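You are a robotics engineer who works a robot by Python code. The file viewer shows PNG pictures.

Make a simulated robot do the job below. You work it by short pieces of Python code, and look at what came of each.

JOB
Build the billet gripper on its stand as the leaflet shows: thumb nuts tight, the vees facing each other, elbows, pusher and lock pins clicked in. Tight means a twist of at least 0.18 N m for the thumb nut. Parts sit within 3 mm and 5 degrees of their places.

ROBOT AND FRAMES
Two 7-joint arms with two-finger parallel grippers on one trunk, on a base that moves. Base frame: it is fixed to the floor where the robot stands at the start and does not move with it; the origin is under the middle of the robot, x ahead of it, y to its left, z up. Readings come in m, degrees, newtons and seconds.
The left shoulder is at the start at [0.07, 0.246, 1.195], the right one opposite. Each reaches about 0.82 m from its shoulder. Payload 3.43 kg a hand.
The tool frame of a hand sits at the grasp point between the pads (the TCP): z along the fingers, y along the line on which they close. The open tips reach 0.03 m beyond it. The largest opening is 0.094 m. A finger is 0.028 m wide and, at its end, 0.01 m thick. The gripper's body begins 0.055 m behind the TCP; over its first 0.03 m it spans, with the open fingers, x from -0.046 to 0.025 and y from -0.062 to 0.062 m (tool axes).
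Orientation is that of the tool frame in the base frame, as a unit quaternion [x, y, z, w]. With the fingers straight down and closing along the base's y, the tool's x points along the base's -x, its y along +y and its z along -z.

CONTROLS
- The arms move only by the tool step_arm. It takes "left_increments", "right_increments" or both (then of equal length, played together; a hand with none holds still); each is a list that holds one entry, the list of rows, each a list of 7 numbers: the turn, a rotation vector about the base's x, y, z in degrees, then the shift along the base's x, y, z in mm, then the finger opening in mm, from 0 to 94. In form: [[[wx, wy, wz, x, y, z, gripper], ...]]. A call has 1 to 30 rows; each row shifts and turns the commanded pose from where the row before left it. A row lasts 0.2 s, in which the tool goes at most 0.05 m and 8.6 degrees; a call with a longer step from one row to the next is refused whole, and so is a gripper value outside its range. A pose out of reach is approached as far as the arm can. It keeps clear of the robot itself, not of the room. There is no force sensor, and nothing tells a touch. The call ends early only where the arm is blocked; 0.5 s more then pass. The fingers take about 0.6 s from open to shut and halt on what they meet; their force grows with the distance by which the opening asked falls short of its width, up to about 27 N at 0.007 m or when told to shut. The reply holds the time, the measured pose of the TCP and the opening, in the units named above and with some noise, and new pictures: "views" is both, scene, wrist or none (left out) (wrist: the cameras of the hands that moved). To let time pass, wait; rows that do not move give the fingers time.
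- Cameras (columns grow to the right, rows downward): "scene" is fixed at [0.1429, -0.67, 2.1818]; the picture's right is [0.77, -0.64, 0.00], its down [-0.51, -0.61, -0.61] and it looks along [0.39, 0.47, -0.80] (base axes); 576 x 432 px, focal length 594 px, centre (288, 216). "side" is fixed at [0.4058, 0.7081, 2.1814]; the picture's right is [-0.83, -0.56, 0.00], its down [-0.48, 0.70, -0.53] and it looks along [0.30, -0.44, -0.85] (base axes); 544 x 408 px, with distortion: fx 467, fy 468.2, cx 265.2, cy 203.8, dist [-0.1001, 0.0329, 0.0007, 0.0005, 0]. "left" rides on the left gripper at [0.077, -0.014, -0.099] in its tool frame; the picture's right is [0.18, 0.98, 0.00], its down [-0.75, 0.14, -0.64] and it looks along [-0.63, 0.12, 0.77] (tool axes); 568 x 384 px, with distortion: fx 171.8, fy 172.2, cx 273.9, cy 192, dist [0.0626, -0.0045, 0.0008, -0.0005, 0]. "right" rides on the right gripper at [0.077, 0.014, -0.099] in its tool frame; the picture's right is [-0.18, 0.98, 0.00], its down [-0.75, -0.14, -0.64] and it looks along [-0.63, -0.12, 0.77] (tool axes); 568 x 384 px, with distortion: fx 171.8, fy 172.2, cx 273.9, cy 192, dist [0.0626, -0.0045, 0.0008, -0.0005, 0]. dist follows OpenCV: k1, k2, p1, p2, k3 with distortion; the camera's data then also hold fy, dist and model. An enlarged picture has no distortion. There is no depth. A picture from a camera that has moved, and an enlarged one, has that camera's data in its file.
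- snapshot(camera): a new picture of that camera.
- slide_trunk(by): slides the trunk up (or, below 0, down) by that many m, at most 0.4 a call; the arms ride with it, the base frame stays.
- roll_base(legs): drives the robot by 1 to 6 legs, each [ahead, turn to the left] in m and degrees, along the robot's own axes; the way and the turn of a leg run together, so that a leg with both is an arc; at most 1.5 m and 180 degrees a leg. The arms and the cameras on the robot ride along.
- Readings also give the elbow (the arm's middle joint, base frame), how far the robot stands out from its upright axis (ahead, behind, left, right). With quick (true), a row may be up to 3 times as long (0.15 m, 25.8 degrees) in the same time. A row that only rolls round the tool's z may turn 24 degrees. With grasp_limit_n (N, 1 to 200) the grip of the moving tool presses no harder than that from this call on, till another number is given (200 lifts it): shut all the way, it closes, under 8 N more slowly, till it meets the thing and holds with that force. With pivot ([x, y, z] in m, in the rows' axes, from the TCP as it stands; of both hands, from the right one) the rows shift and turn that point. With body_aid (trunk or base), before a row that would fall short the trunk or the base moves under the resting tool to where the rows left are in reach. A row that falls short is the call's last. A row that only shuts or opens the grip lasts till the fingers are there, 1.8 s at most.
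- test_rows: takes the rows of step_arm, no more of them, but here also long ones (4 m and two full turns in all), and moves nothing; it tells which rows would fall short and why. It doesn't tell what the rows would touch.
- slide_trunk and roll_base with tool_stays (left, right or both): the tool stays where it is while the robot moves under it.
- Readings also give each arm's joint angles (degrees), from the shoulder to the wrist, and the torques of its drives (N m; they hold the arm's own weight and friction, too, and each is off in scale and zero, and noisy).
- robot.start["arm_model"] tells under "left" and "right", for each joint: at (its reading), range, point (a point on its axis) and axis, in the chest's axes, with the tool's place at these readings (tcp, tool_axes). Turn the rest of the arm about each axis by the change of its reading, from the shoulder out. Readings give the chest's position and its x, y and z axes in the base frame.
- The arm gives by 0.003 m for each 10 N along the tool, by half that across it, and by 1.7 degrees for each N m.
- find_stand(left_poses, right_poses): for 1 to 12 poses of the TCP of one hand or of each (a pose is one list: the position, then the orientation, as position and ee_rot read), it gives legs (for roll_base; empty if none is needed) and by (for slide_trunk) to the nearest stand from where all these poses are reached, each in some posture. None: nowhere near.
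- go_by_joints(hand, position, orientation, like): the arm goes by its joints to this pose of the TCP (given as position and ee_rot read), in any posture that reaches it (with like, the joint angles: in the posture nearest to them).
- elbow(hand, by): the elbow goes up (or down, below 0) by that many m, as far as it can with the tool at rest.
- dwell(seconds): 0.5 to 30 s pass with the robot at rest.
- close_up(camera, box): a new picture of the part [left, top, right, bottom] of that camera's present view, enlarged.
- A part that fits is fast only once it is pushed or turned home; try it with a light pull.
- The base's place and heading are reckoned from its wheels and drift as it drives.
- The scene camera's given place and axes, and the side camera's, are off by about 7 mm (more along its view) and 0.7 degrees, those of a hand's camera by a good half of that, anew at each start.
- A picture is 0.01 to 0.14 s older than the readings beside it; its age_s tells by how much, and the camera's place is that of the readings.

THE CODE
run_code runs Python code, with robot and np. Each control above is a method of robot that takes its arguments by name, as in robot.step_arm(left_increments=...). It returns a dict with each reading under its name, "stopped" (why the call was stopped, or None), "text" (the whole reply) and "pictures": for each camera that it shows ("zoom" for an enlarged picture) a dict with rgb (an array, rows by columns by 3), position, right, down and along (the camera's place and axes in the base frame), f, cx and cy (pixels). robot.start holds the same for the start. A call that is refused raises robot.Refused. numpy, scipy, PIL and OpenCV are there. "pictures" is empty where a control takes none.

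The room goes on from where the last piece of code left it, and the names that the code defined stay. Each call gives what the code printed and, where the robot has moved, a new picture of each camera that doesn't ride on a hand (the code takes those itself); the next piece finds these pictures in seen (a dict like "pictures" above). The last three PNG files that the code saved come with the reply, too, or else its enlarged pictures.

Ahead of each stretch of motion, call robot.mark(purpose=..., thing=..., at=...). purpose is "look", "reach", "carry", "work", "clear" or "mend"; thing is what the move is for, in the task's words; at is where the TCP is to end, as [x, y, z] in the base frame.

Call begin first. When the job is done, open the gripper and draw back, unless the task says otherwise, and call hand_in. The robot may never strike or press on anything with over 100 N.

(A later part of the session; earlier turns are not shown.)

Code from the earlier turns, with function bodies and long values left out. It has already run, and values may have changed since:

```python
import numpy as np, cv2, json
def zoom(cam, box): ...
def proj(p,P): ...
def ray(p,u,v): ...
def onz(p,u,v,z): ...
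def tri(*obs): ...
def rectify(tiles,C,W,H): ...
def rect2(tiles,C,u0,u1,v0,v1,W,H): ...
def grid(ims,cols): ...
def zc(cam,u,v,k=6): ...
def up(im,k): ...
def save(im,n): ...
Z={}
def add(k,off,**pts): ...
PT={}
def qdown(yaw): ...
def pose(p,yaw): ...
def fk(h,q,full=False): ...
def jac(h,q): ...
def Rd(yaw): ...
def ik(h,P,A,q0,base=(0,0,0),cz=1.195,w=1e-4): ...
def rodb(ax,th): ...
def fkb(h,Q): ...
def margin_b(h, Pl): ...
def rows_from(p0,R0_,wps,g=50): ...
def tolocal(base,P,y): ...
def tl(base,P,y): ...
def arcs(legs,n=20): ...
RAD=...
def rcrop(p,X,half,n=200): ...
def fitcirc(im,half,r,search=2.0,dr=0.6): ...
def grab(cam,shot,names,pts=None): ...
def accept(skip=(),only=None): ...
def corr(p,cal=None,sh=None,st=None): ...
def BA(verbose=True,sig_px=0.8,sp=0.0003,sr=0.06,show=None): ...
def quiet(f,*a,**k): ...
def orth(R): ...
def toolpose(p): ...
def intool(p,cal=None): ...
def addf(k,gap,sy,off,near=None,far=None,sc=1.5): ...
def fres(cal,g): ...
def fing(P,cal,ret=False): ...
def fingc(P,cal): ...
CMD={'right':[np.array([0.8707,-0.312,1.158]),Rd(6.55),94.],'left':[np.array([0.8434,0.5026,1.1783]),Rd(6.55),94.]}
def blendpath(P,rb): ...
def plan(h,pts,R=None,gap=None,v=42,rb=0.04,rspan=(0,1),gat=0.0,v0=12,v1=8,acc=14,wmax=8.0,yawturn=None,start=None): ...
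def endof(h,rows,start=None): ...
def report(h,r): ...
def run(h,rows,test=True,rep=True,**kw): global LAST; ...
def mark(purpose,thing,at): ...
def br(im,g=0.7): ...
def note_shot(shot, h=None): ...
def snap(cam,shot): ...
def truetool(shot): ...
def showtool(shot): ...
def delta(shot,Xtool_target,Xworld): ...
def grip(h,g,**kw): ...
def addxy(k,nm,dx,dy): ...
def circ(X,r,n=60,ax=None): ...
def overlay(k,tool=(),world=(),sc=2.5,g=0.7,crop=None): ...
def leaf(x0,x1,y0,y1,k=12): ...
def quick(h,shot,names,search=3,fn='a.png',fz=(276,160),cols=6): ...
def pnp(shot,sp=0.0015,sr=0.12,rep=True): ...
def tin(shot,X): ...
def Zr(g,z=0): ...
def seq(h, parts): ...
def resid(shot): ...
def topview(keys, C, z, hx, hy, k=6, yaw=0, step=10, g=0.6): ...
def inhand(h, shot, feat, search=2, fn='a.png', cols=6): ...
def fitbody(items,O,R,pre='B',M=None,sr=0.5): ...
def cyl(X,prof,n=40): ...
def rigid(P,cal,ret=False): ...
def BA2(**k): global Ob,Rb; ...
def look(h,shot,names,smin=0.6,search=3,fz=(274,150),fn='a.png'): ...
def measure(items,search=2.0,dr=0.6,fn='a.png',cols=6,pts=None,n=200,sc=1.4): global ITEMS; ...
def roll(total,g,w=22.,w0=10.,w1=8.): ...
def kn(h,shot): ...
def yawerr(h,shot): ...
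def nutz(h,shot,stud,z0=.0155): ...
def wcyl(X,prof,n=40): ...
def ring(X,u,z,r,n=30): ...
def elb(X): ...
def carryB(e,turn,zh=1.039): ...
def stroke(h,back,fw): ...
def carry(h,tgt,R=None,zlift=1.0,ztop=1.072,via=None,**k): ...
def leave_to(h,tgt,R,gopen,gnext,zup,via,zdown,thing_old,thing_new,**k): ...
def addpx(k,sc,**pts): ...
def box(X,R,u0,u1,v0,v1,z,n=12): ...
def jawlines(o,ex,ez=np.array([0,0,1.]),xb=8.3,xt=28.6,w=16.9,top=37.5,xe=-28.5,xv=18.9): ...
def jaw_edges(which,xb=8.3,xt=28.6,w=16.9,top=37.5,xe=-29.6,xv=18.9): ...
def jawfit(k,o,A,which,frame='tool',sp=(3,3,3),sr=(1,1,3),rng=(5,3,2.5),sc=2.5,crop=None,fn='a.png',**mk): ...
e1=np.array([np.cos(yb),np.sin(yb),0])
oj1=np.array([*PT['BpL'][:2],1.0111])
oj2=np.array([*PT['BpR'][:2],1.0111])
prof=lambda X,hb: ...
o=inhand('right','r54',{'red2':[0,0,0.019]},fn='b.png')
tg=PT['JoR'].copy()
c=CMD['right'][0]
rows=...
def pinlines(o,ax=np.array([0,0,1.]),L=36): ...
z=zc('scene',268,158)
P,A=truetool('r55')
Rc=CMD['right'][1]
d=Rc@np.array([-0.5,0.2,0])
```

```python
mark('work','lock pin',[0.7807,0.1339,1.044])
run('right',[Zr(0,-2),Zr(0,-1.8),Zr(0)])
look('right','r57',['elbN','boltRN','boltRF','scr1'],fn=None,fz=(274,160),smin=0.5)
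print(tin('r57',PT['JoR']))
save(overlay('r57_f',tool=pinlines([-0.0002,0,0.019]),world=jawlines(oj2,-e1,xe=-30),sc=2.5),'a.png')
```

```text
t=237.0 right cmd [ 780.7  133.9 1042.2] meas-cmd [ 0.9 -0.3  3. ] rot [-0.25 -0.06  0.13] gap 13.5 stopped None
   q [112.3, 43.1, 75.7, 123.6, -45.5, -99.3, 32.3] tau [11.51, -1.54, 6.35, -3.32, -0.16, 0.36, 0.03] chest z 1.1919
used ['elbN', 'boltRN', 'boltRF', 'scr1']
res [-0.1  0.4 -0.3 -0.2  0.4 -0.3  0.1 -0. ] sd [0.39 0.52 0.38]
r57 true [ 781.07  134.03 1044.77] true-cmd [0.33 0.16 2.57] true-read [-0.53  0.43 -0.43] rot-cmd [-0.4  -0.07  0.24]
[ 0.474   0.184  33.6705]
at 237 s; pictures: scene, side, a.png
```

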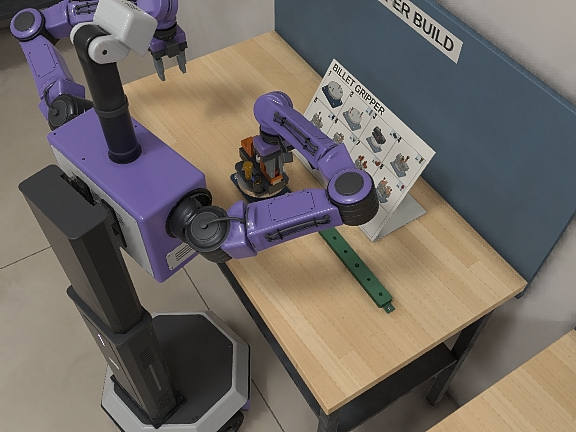

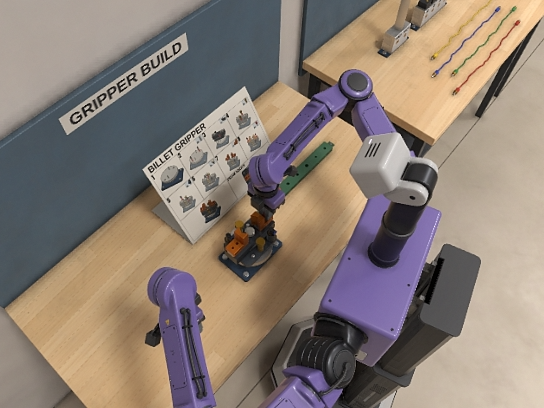

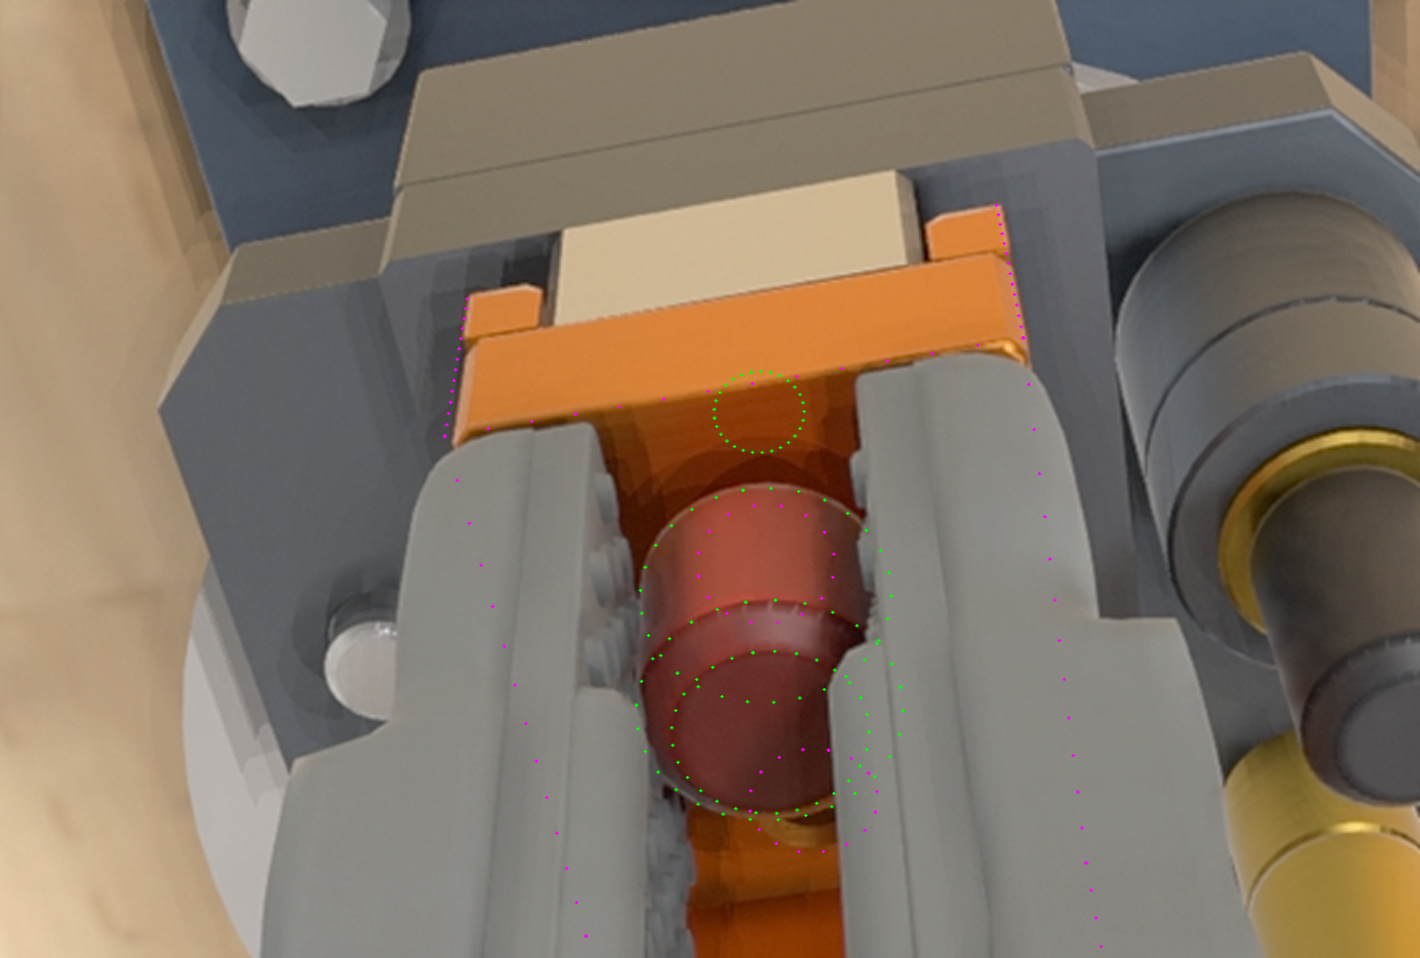

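```python
run('right',[Zr(0,-2.4),Zr(0,-2.2),Zr(0)])
look('right','r58',['elbN','boltRN','boltRF','scr1'],fn=None,fz=(274,160),smin=0.5)
print(tin('r58',PT['JoR']))
save(overlay('r58_f',tool=pinlines([-0.0002,0,0.019]),world=jawlines(oj2,-e1,xe=-30),sc=2.5),'a.png')
```

```text
t=237.7 right cmd [ 780.7  133.9 1037.6] meas-cmd [-0.   0.2  4.6] rot [-0.09 -0.08  0.3 ] gap 13.5 stopped None
   q [111.9, 43.3, 75.4, 123.8, -46.2, -98.7, 32.1] tau [10.1, -0.68, 4.34, -2.7, -0.14, 0.11, 0.02] chest z 1.192
used ['elbN', 'boltRN', 'boltRF', 'scr1']
res [-0.7  0.3  0.4 -0.6  0.3  0.1  0.1  0.2] sd [0.41 0.53 0.38]
r58 true [ 780.76  133.86 1042.14] true-cmd [ 0.03 -0.01  4.54] true-read [ 0.06 -0.24 -0.06] rot-cmd [-0.22 -0.22  0.2 ]
[ 0.3936 -0.0327 31.0376]
at 238 s; pictures: scene, side, a.png
```

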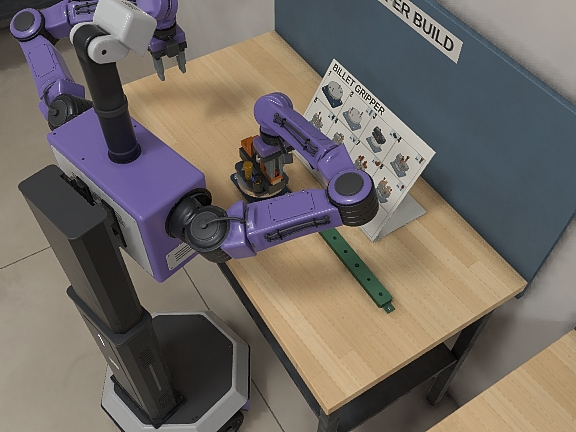

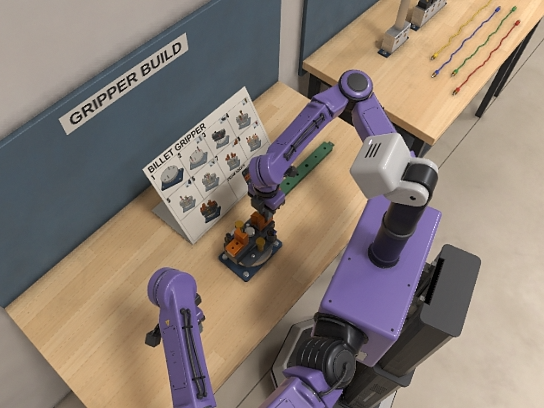

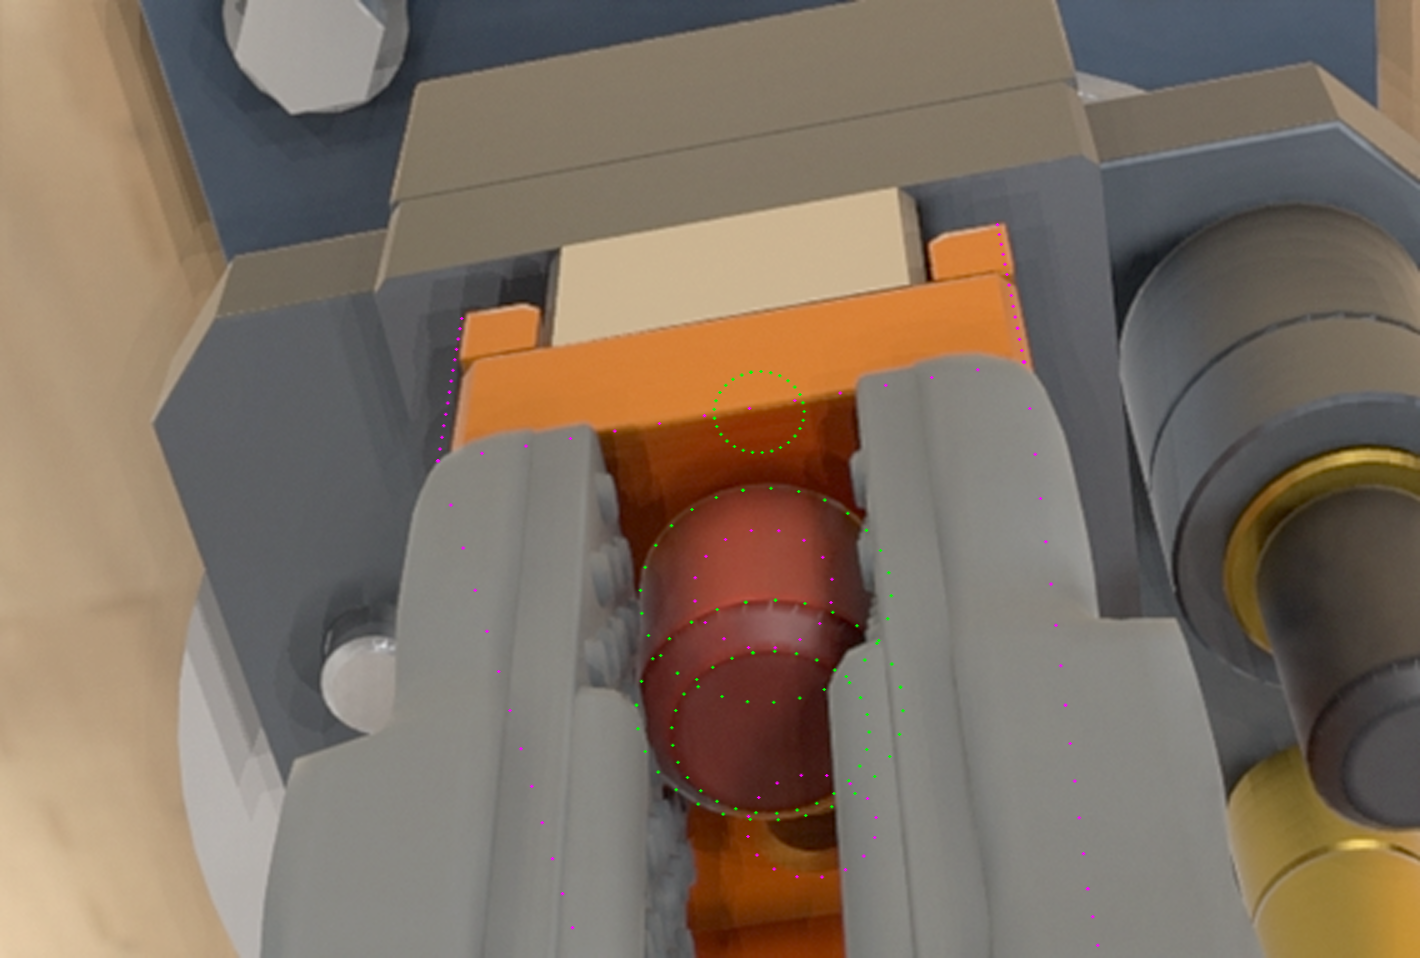

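```python
run('right',[Zr(0,-2.1),Zr(0)])
look('right','r59',['elbN','boltRN','boltRF','scr1'],fn=None,fz=(274,160),smin=0.5)
print(tin('r59',PT['JoR']))
a=overlay('r59_f',tool=pinlines([-0.0002,0,0.019]),world=jawlines(oj2,-e1,xe=-30),sc=2.5)
save(a,'a.png')
z=zc('scene',268,158);z['cam']='scene';z['shot']='sc30';Z['sc30']=z
save(up(br(z['rgb'],0.7),4)[700:1600,900:1800],'b.png')
```

```text
t=238.2 right cmd [ 780.7  133.9 1035.5] meas-cmd [-0.1  0.2  6.7] rot [-0.1  -0.24  0.3 ] gap 13.5 stopped None
   q [111.9, 43.4, 75.4, 123.8, -46.3, -98.7, 32.0] tau [8.45, -1.36, 2.8, -2.29, -0.09, 0.18, 0.05] chest z 1.1929
used ['elbN', 'boltRN', 'boltRF', 'scr1']
res [-0.8  0.3  0.7 -0.6  0.1 -0.1  0.1  0.4] sd [0.41 0.53 0.39]
r59 true [ 780.65  133.81 1042.26] true-cmd [-0.08 -0.05  6.76] true-read [ 0.05 -0.29  0.06] rot-cmd [-0.2  -0.31  0.21]
[ 0.3518 -0.0883 31.167 ]
at 238 s; pictures: scene, side, a.png, b.png
```

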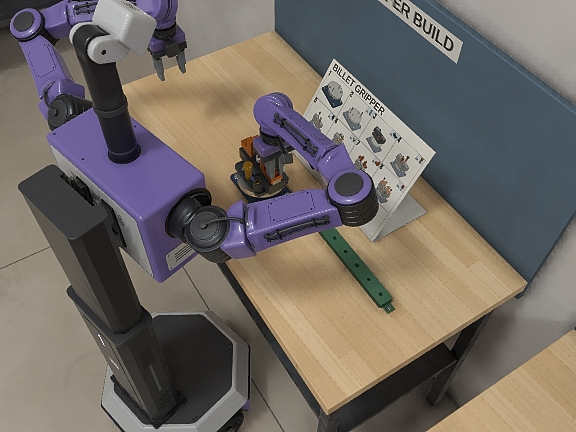

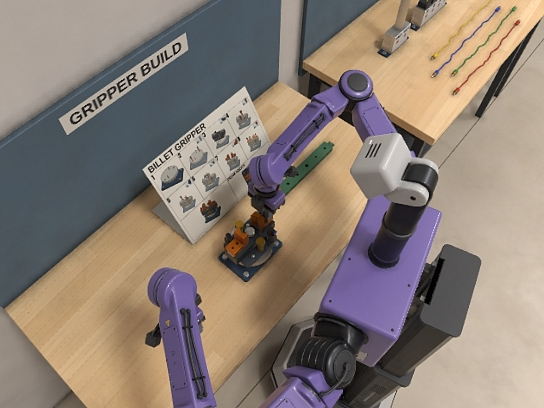

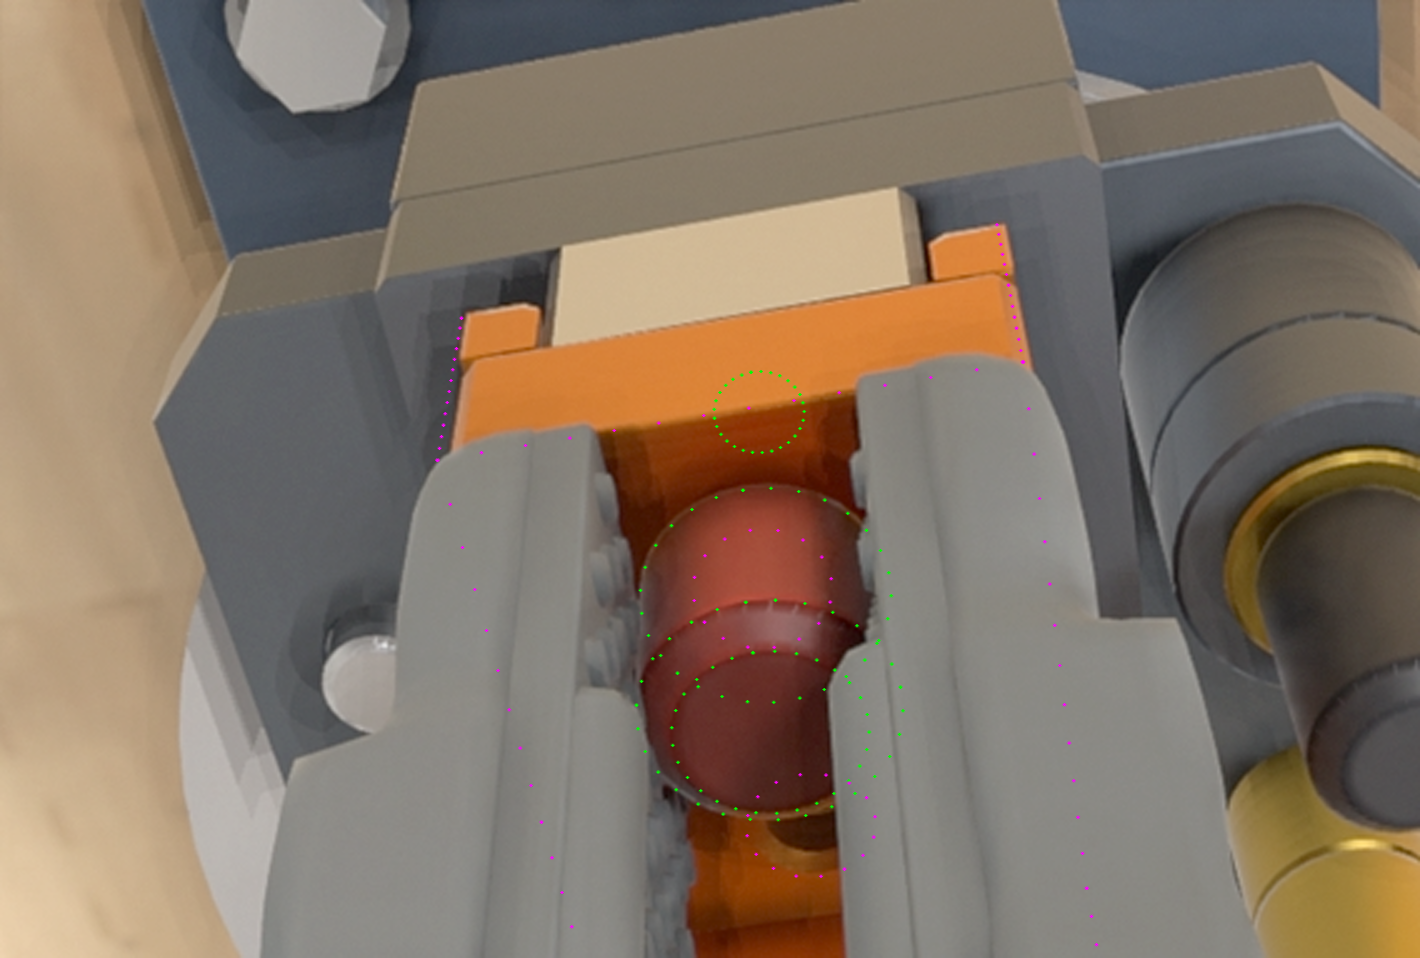

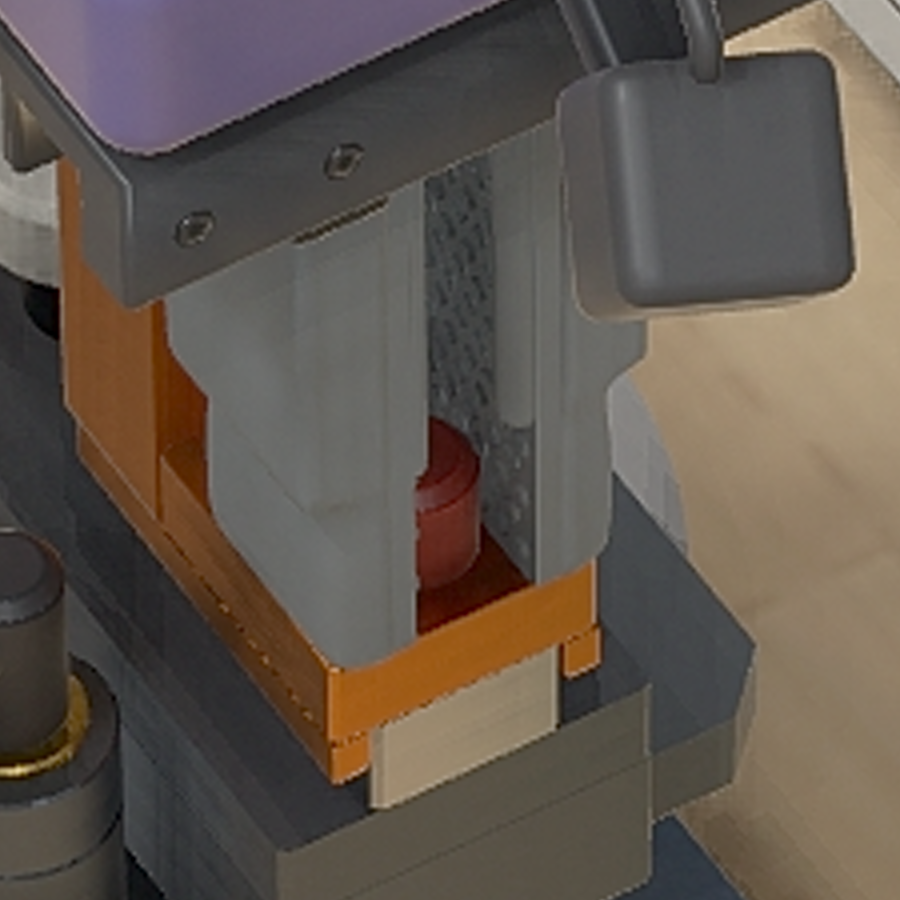

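```python
run('right',[Zr(0,6.5),Zr(0,3.8),Zr(0)])
look('right','r60',['elbN','boltRN','boltRF','scr1'],fn=None,fz=(274,160),smin=0.5)
print(tin('r60',PT['JoR']))
a=overlay('r60_f',tool=pinlines([-0.0002,0,0.019]),world=jawlines(oj2,-e1,xe=-30),sc=2.5)
save(a,'a.png')
```

```text
t=239.1 right cmd [ 780.7  133.9 1045.8] meas-cmd [ 0.3  0.1 -3.5] rot [0.02 0.32 0.21] gap 13.5 stopped None
   q [112.3, 43.4, 75.2, 123.8, -45.7, -98.6, 31.8] tau [17.26, 1.44, 10.47, -5.02, -0.31, -0.49, 0.05] chest z 1.192
used ['elbN', 'boltRN', 'boltRF', 'scr1']
res [-0.4  0.5 -0.1 -0.4  0.3  0.   0.2 -0.1] sd [0.4  0.52 0.38]
r60 true [ 781.16  133.65 1042.21] true-cmd [ 0.43 -0.22 -3.59] true-read [ 0.16 -0.35 -0.09] rot-cmd [-0.12  0.18  0.27]
[ 0.2631  0.1659 31.1084]
at 239 s; pictures: scene, side, a.png
```

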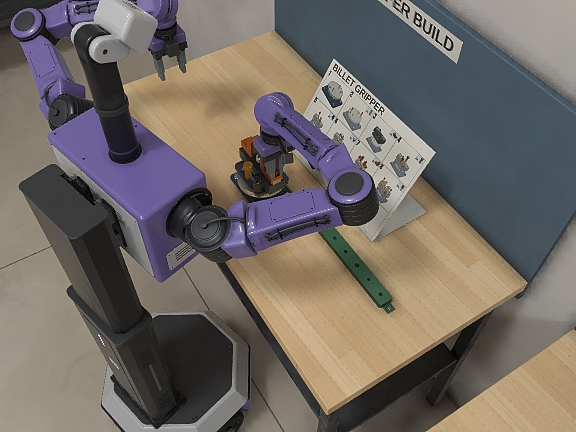

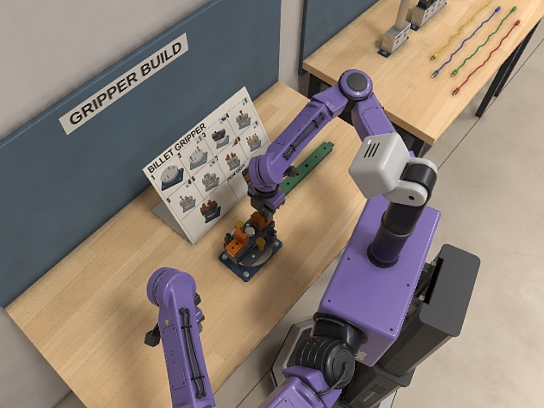

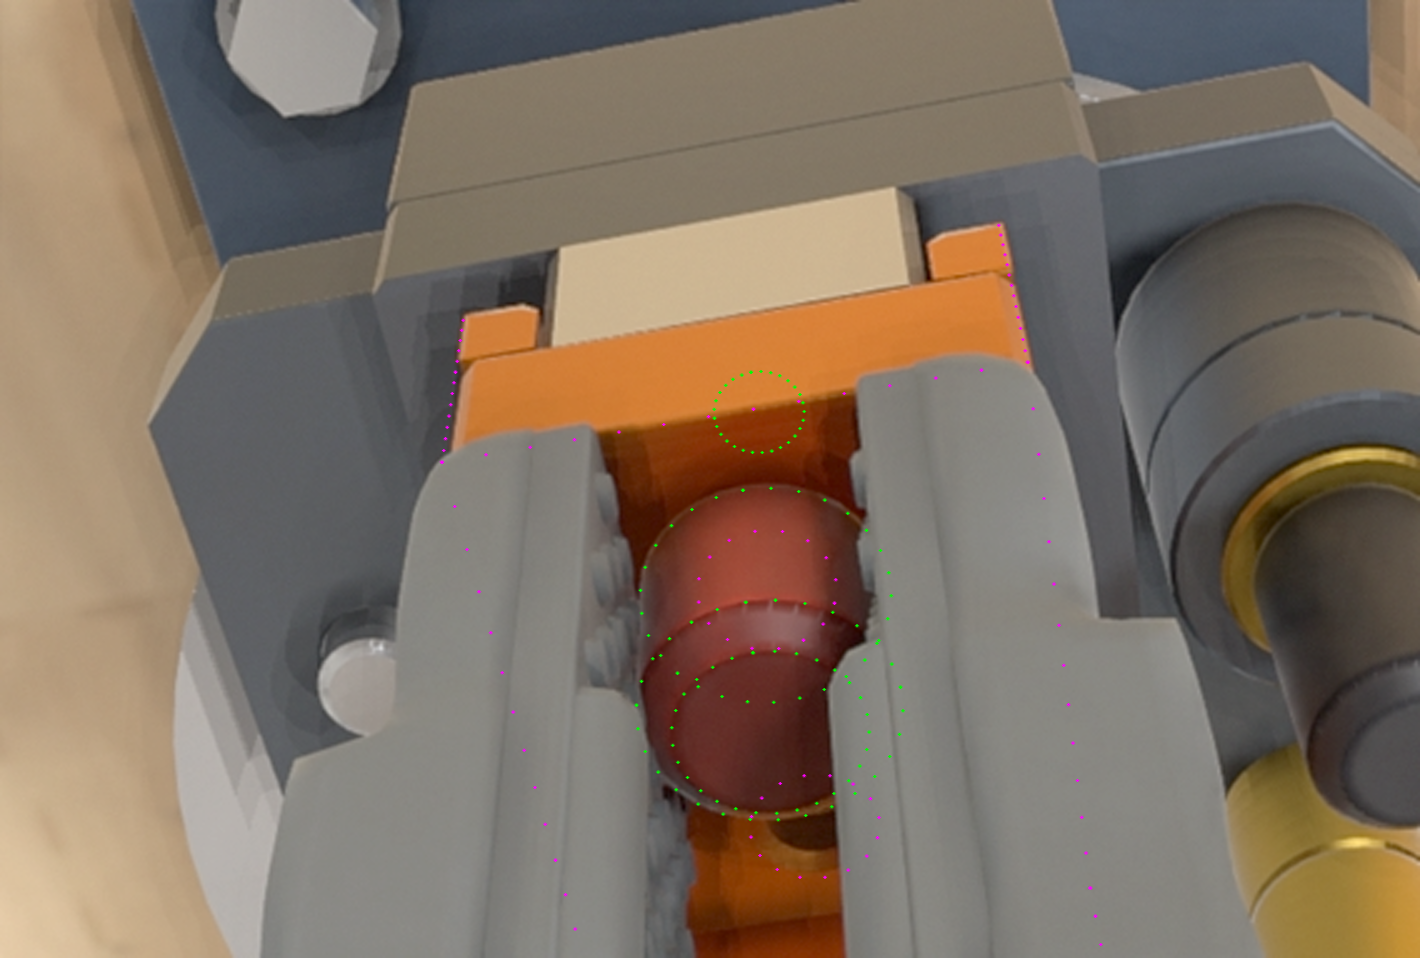

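```python
c=CMD['right'][0]
tg=PT['red1']+np.array([0,0,0.038])
st=[c+np.array([0,0,-0.002]),CMD['right'][1],30]
rows=plan('right',[[c[0],c[1],1.085],[tg[0],tg[1],1.02],tg],None,30,v=44,v0=7,v1=4,acc=10,rb=[0.02,0.04],start=st)
print(np.round(np.cumsum(np.array(rows)[:,3:6],0)+st[0]*1e3))
t=robot.test_rows(right_increments=[[Zr(30,-2)]+rows])['text'];print(t)
assert 'every row' in t
mark('clear','lock pin',[c[0],c[1],1.08]);run('right',[Zr(30,-2),Zr(30)],test=False,rep=False)
mark('reach','second lock pin',tg);run('right',rows)
look('right','r61',['red1','scr1','scr2'],fn='b.png')
print(tin('r61',PT['red1']))
z=zc('side',256,228);z['cam']='side';z['shot']='sd31';Z['sd31']=z
PT['pinR']=PT['JoR']+np.array([0,0,0.012])
save(grid([overlay('r61_f',world=cyl(PT['red1'],[(7.5,0),(5.5,2),(7.5,-12)]),sc=1.6),overlay('sd31',world=cyl(PT['pinR'],[(7.5,0),(5.5,2),(7.5,-12)]),sc=1.5)],2),'a.png')
```

```text
[[ 781.  134. 1050.]
 [ 781.  134. 1064.]
 [ 785.  122. 1079.]
 [ 794.   94. 1068.]
 [ 806.   61. 1053.]
 [ 817.   28. 1039.]
 [ 827.   -2. 1019.]
 [ 831.  -13.  993.]
 [ 832.  -14.  972.]
 [ 832.  -14.  960.]
 [ 832.  -14.  957.]]
every row is in reach
t=242.4 right cmd [831.7 -14.3 956.9] meas-cmd [ 0.3  0.  -0.1] rot [-0.16  0.01  0.3 ] gap 29.4 stopped None
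   q [102.7, 68.7, 68.9, 122.7, -62.2, -95.8, 6.5] tau [12.54, -0.76, 8.72, -1.11, -0.03, 0.0, 0.05] chest z 1.1879
used ['red1']
res [0. 0.] sd [0.42 0.82 1.3 ]
r61 true [832.81 -16.41 957.  ] true-cmd [ 1.16 -2.11  0.06] true-read [ 0.81 -2.11  0.2 ] rot-cmd [-0.02  0.02  0.43]
[-1.9531  1.4108 38.0624]
at 242 s; pictures: scene, side, b.png, a.png
```

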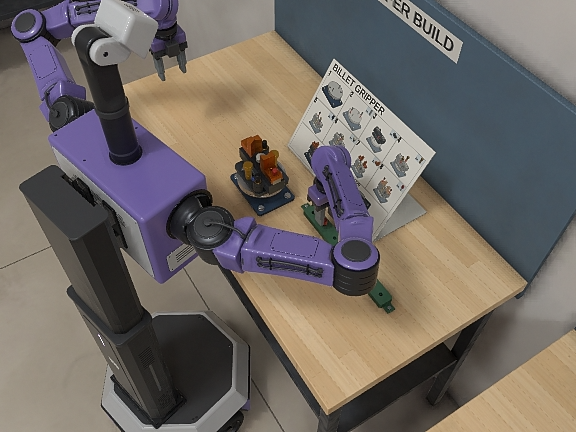

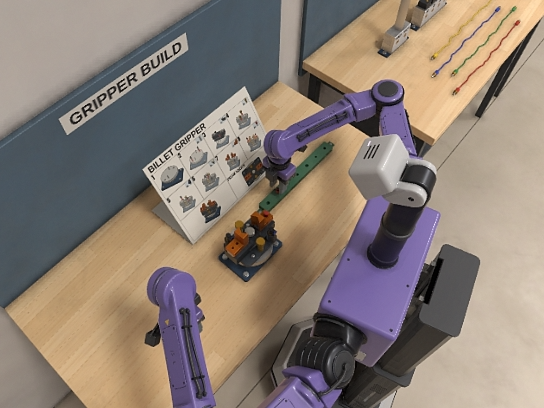

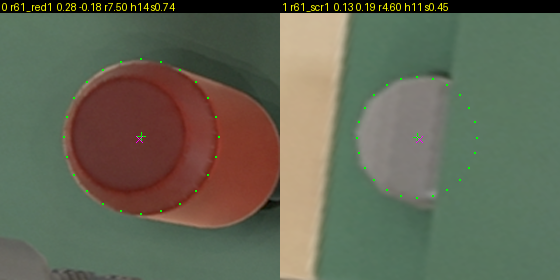

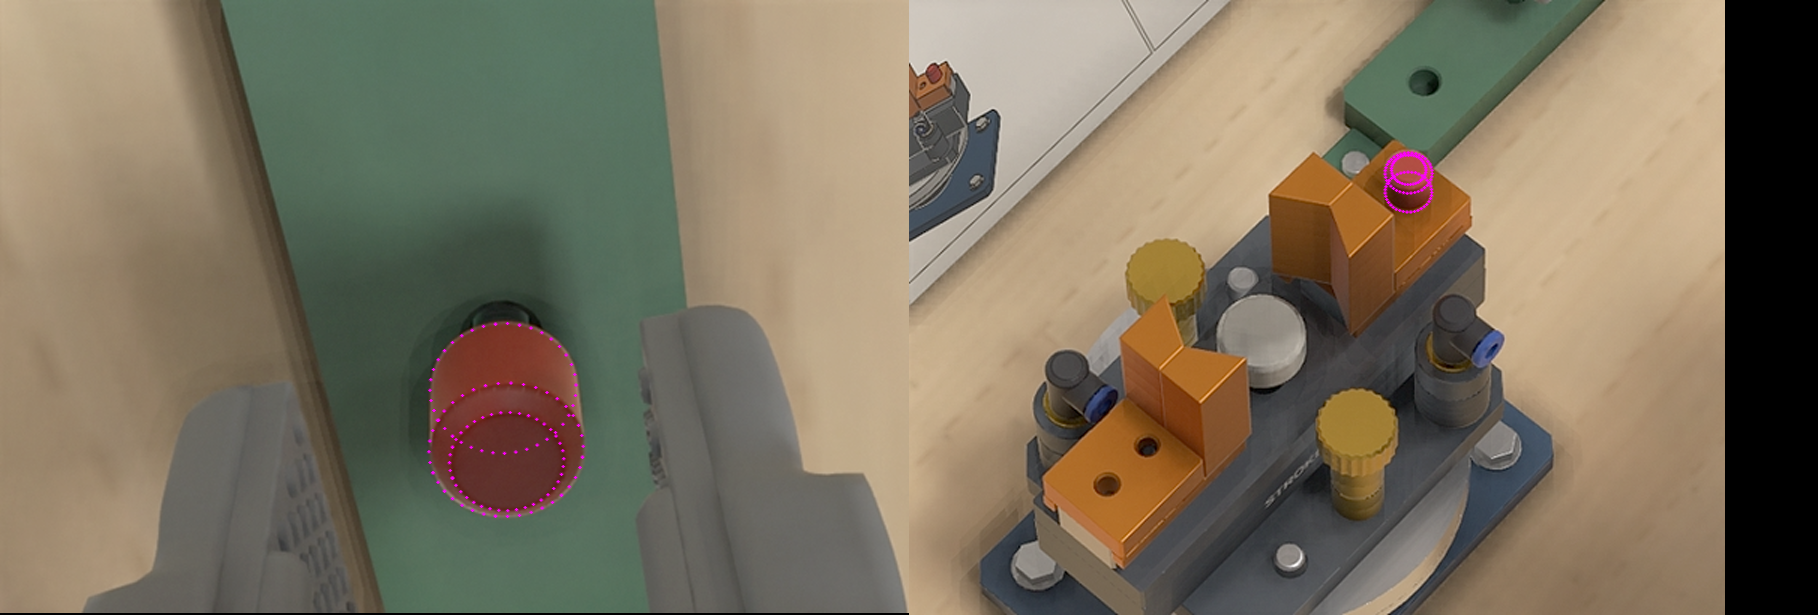

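```python
Rc=CMD['right'][1];c=CMD['right'][0]
tg=c+Rc@np.array([-0.0016,0.0012,0.0175])
mark('reach','second lock pin',tg)
run('right',plan('right',[tg],None,30,v=10,v0=6,v1=4,acc=5))
grip('right',0)
p=snap('right','r62');z=zc('right',274,160);z['cam']='right';z['shot']='r62';Z['r62_f']=z
print(tin('r62',PT['red1']))
save(overlay('r62_f',tool=pinlines([0,0,0.0203]),sc=2.5),'a.png')
c=CMD['right'][0]
tg=PT['JoL'].copy();tg[2]=1.076
rows=plan('right',[[c[0],c[1],1.01],[0.812,0.12,1.135],[tg[0],tg[1],1.14],tg],None,v=42,v0=6,v1=4,acc=10,rb=[0.04,0.07,0.03])
print(np.round(np.cumsum(np.array(rows)[:,3:6],0)+c*1e3))
print(robot.test_rows(right_increments=[rows])['text'])
```

```text
t=243.5 right cmd [830.7 -12.6 939.4] meas-cmd [ 1.6 -0.5  1.4] rot [-0.16  0.01  0.3 ] gap 29.4 stopped None
   q [100.2, 67.7, 67.4, 122.0, -66.5, -91.9, 5.7] tau [12.72, -0.63, 8.46, -1.47, -0.04, -0.01, 0.07] chest z 1.1955
t=244.1 right cmd [830.7 -12.6 939.4] meas-cmd [ 1.5 -0.5  1.1] rot [-0.16  0.01  0.3 ] gap 13.6 stopped None
   q [100.2, 67.7, 67.4, 122.0, -66.5, -91.8, 5.6] tau [13.21, -1.4, 8.6, -1.39, 0.09, -0.11, 0.09] chest z 1.1955
[-0.9992 -0.3103 20.727 ]
[[ 831.  -13.  945.]
 [ 831.  -13.  961.]
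 [ 830.  -11.  987.]
 [ 829.    2. 1020.]
 [ 825.   30. 1050.]
 [ 821.   60. 1078.]
 [ 816.   91. 1105.]
 [ 812.  127. 1125.]
 [ 808.  167. 1135.]
 [ 805.  208. 1138.]
 [ 802.  249. 1139.]
 [ 800.  272. 1117.]
 [ 800.  272. 1094.]
 [ 800.  272. 1080.]
 [ 800.  272. 1076.]]
every row is in reach
at 244 s; pictures: scene, side, a.png
```

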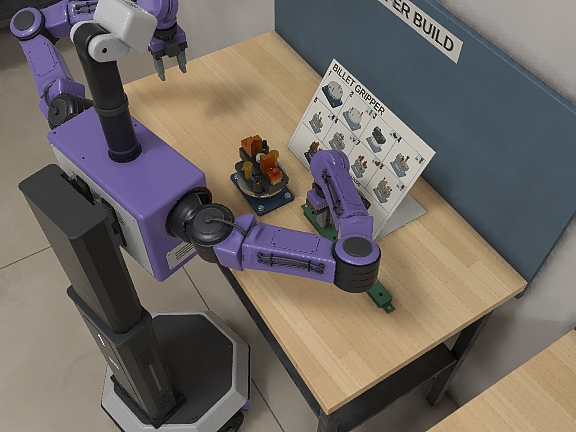

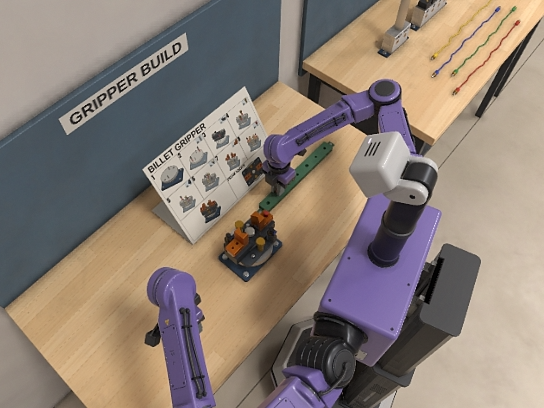

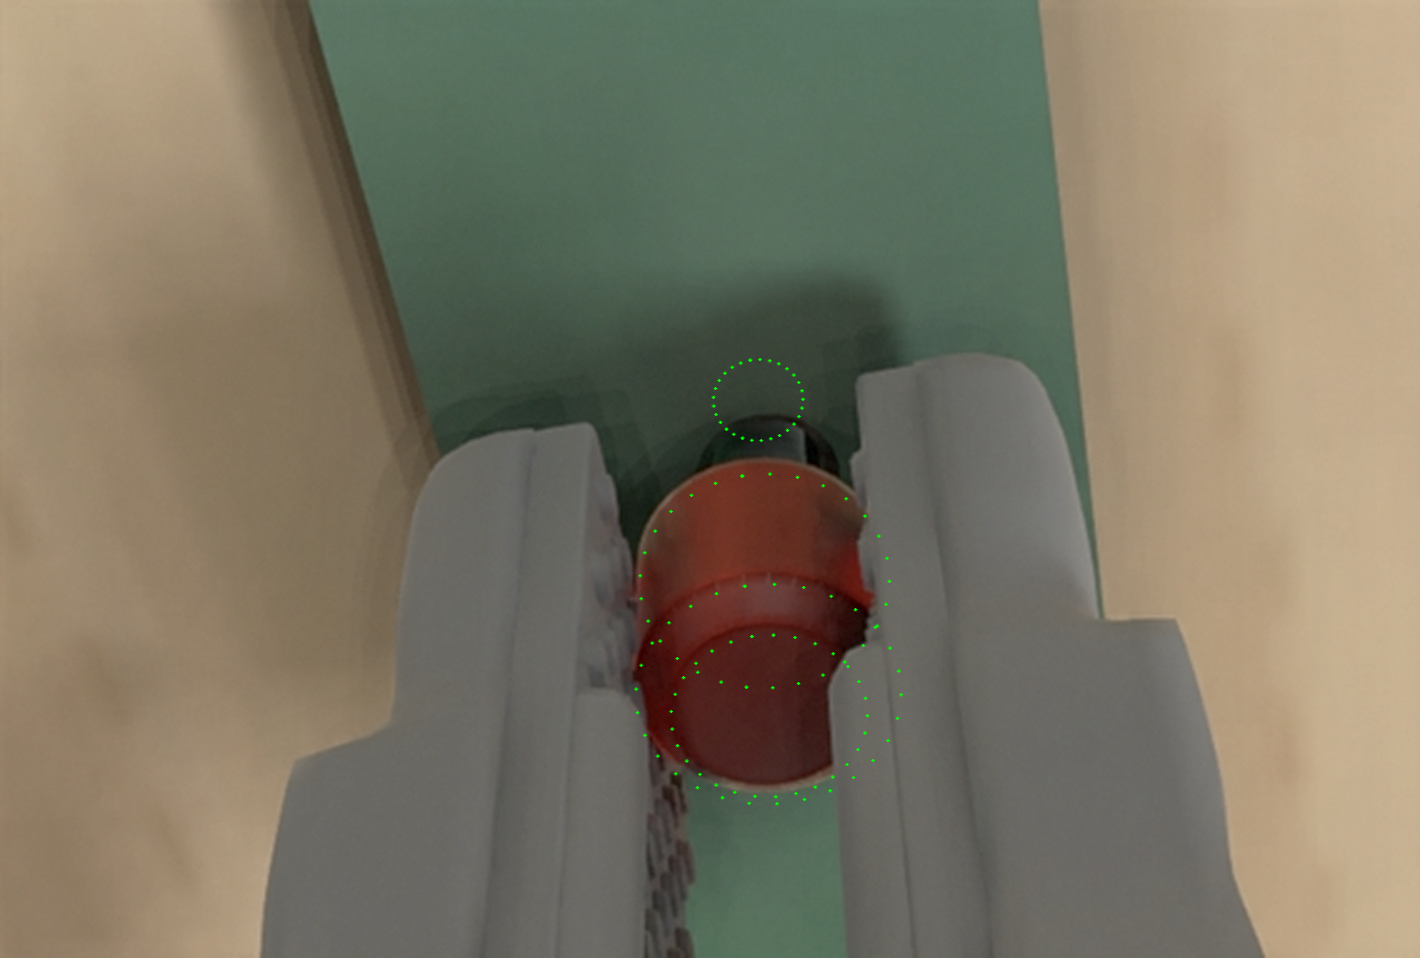

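```python
mark('carry','second lock pin',[tg[0],tg[1],1.044])
run('right',rows)
look('right','r63',['JoL','JiL','nutA','nutB','elbN','elbF','pushT','boltLN','boltLF'],fn='b.png',fz=(274,160),smin=0.55)
print(tin('r63',PT['JoL']))
save(overlay('r63_f',tool=pinlines([0,0,0.0213],L=35),world=[circ(PT['JoL'],0.00415,30)],sc=2.5),'a.png')
z=zc('side',240,238);z['cam']='side';z['shot']='sd32';Z['sd32']=z
P,A=truetool('r63')
save(overlay('sd32',world=[P+(A@C.T).T for C in pinlines([0,0,0.0213],L=35)]+[circ(PT['JoL'],0.00415,30)],sc=3),'c.png')
```

```text
t=247.7 right cmd [ 800.2  272.1 1076. ] meas-cmd [ 1.2 -1.  -0.6] rot [-0.17 -0.15  0.3 ] gap 13.6 stopped None
   q [114.0, 15.0, 77.5, 98.9, -38.1, -97.5, 33.6] tau [16.24, 2.06, 8.72, -4.82, -0.01, -0.01, 0.04] chest z 1.1958
used ['nutA', 'nutB', 'elbF', 'pushT']
res [-1.1 -0.5  1.8 -1.  -0.6  1.3  0.1  0.2] sd [0.38 0.36 0.54]
r63 true [ 801.09  271.33 1075.32] true-cmd [ 0.88 -0.77 -0.68] true-read [-0.31  0.23 -0.08] rot-cmd [-0.04 -0.2   0.4 ]
[-0.6683  1.2059 64.2198]
at 248 s; pictures: scene, side, b.png, a.png, c.png
```

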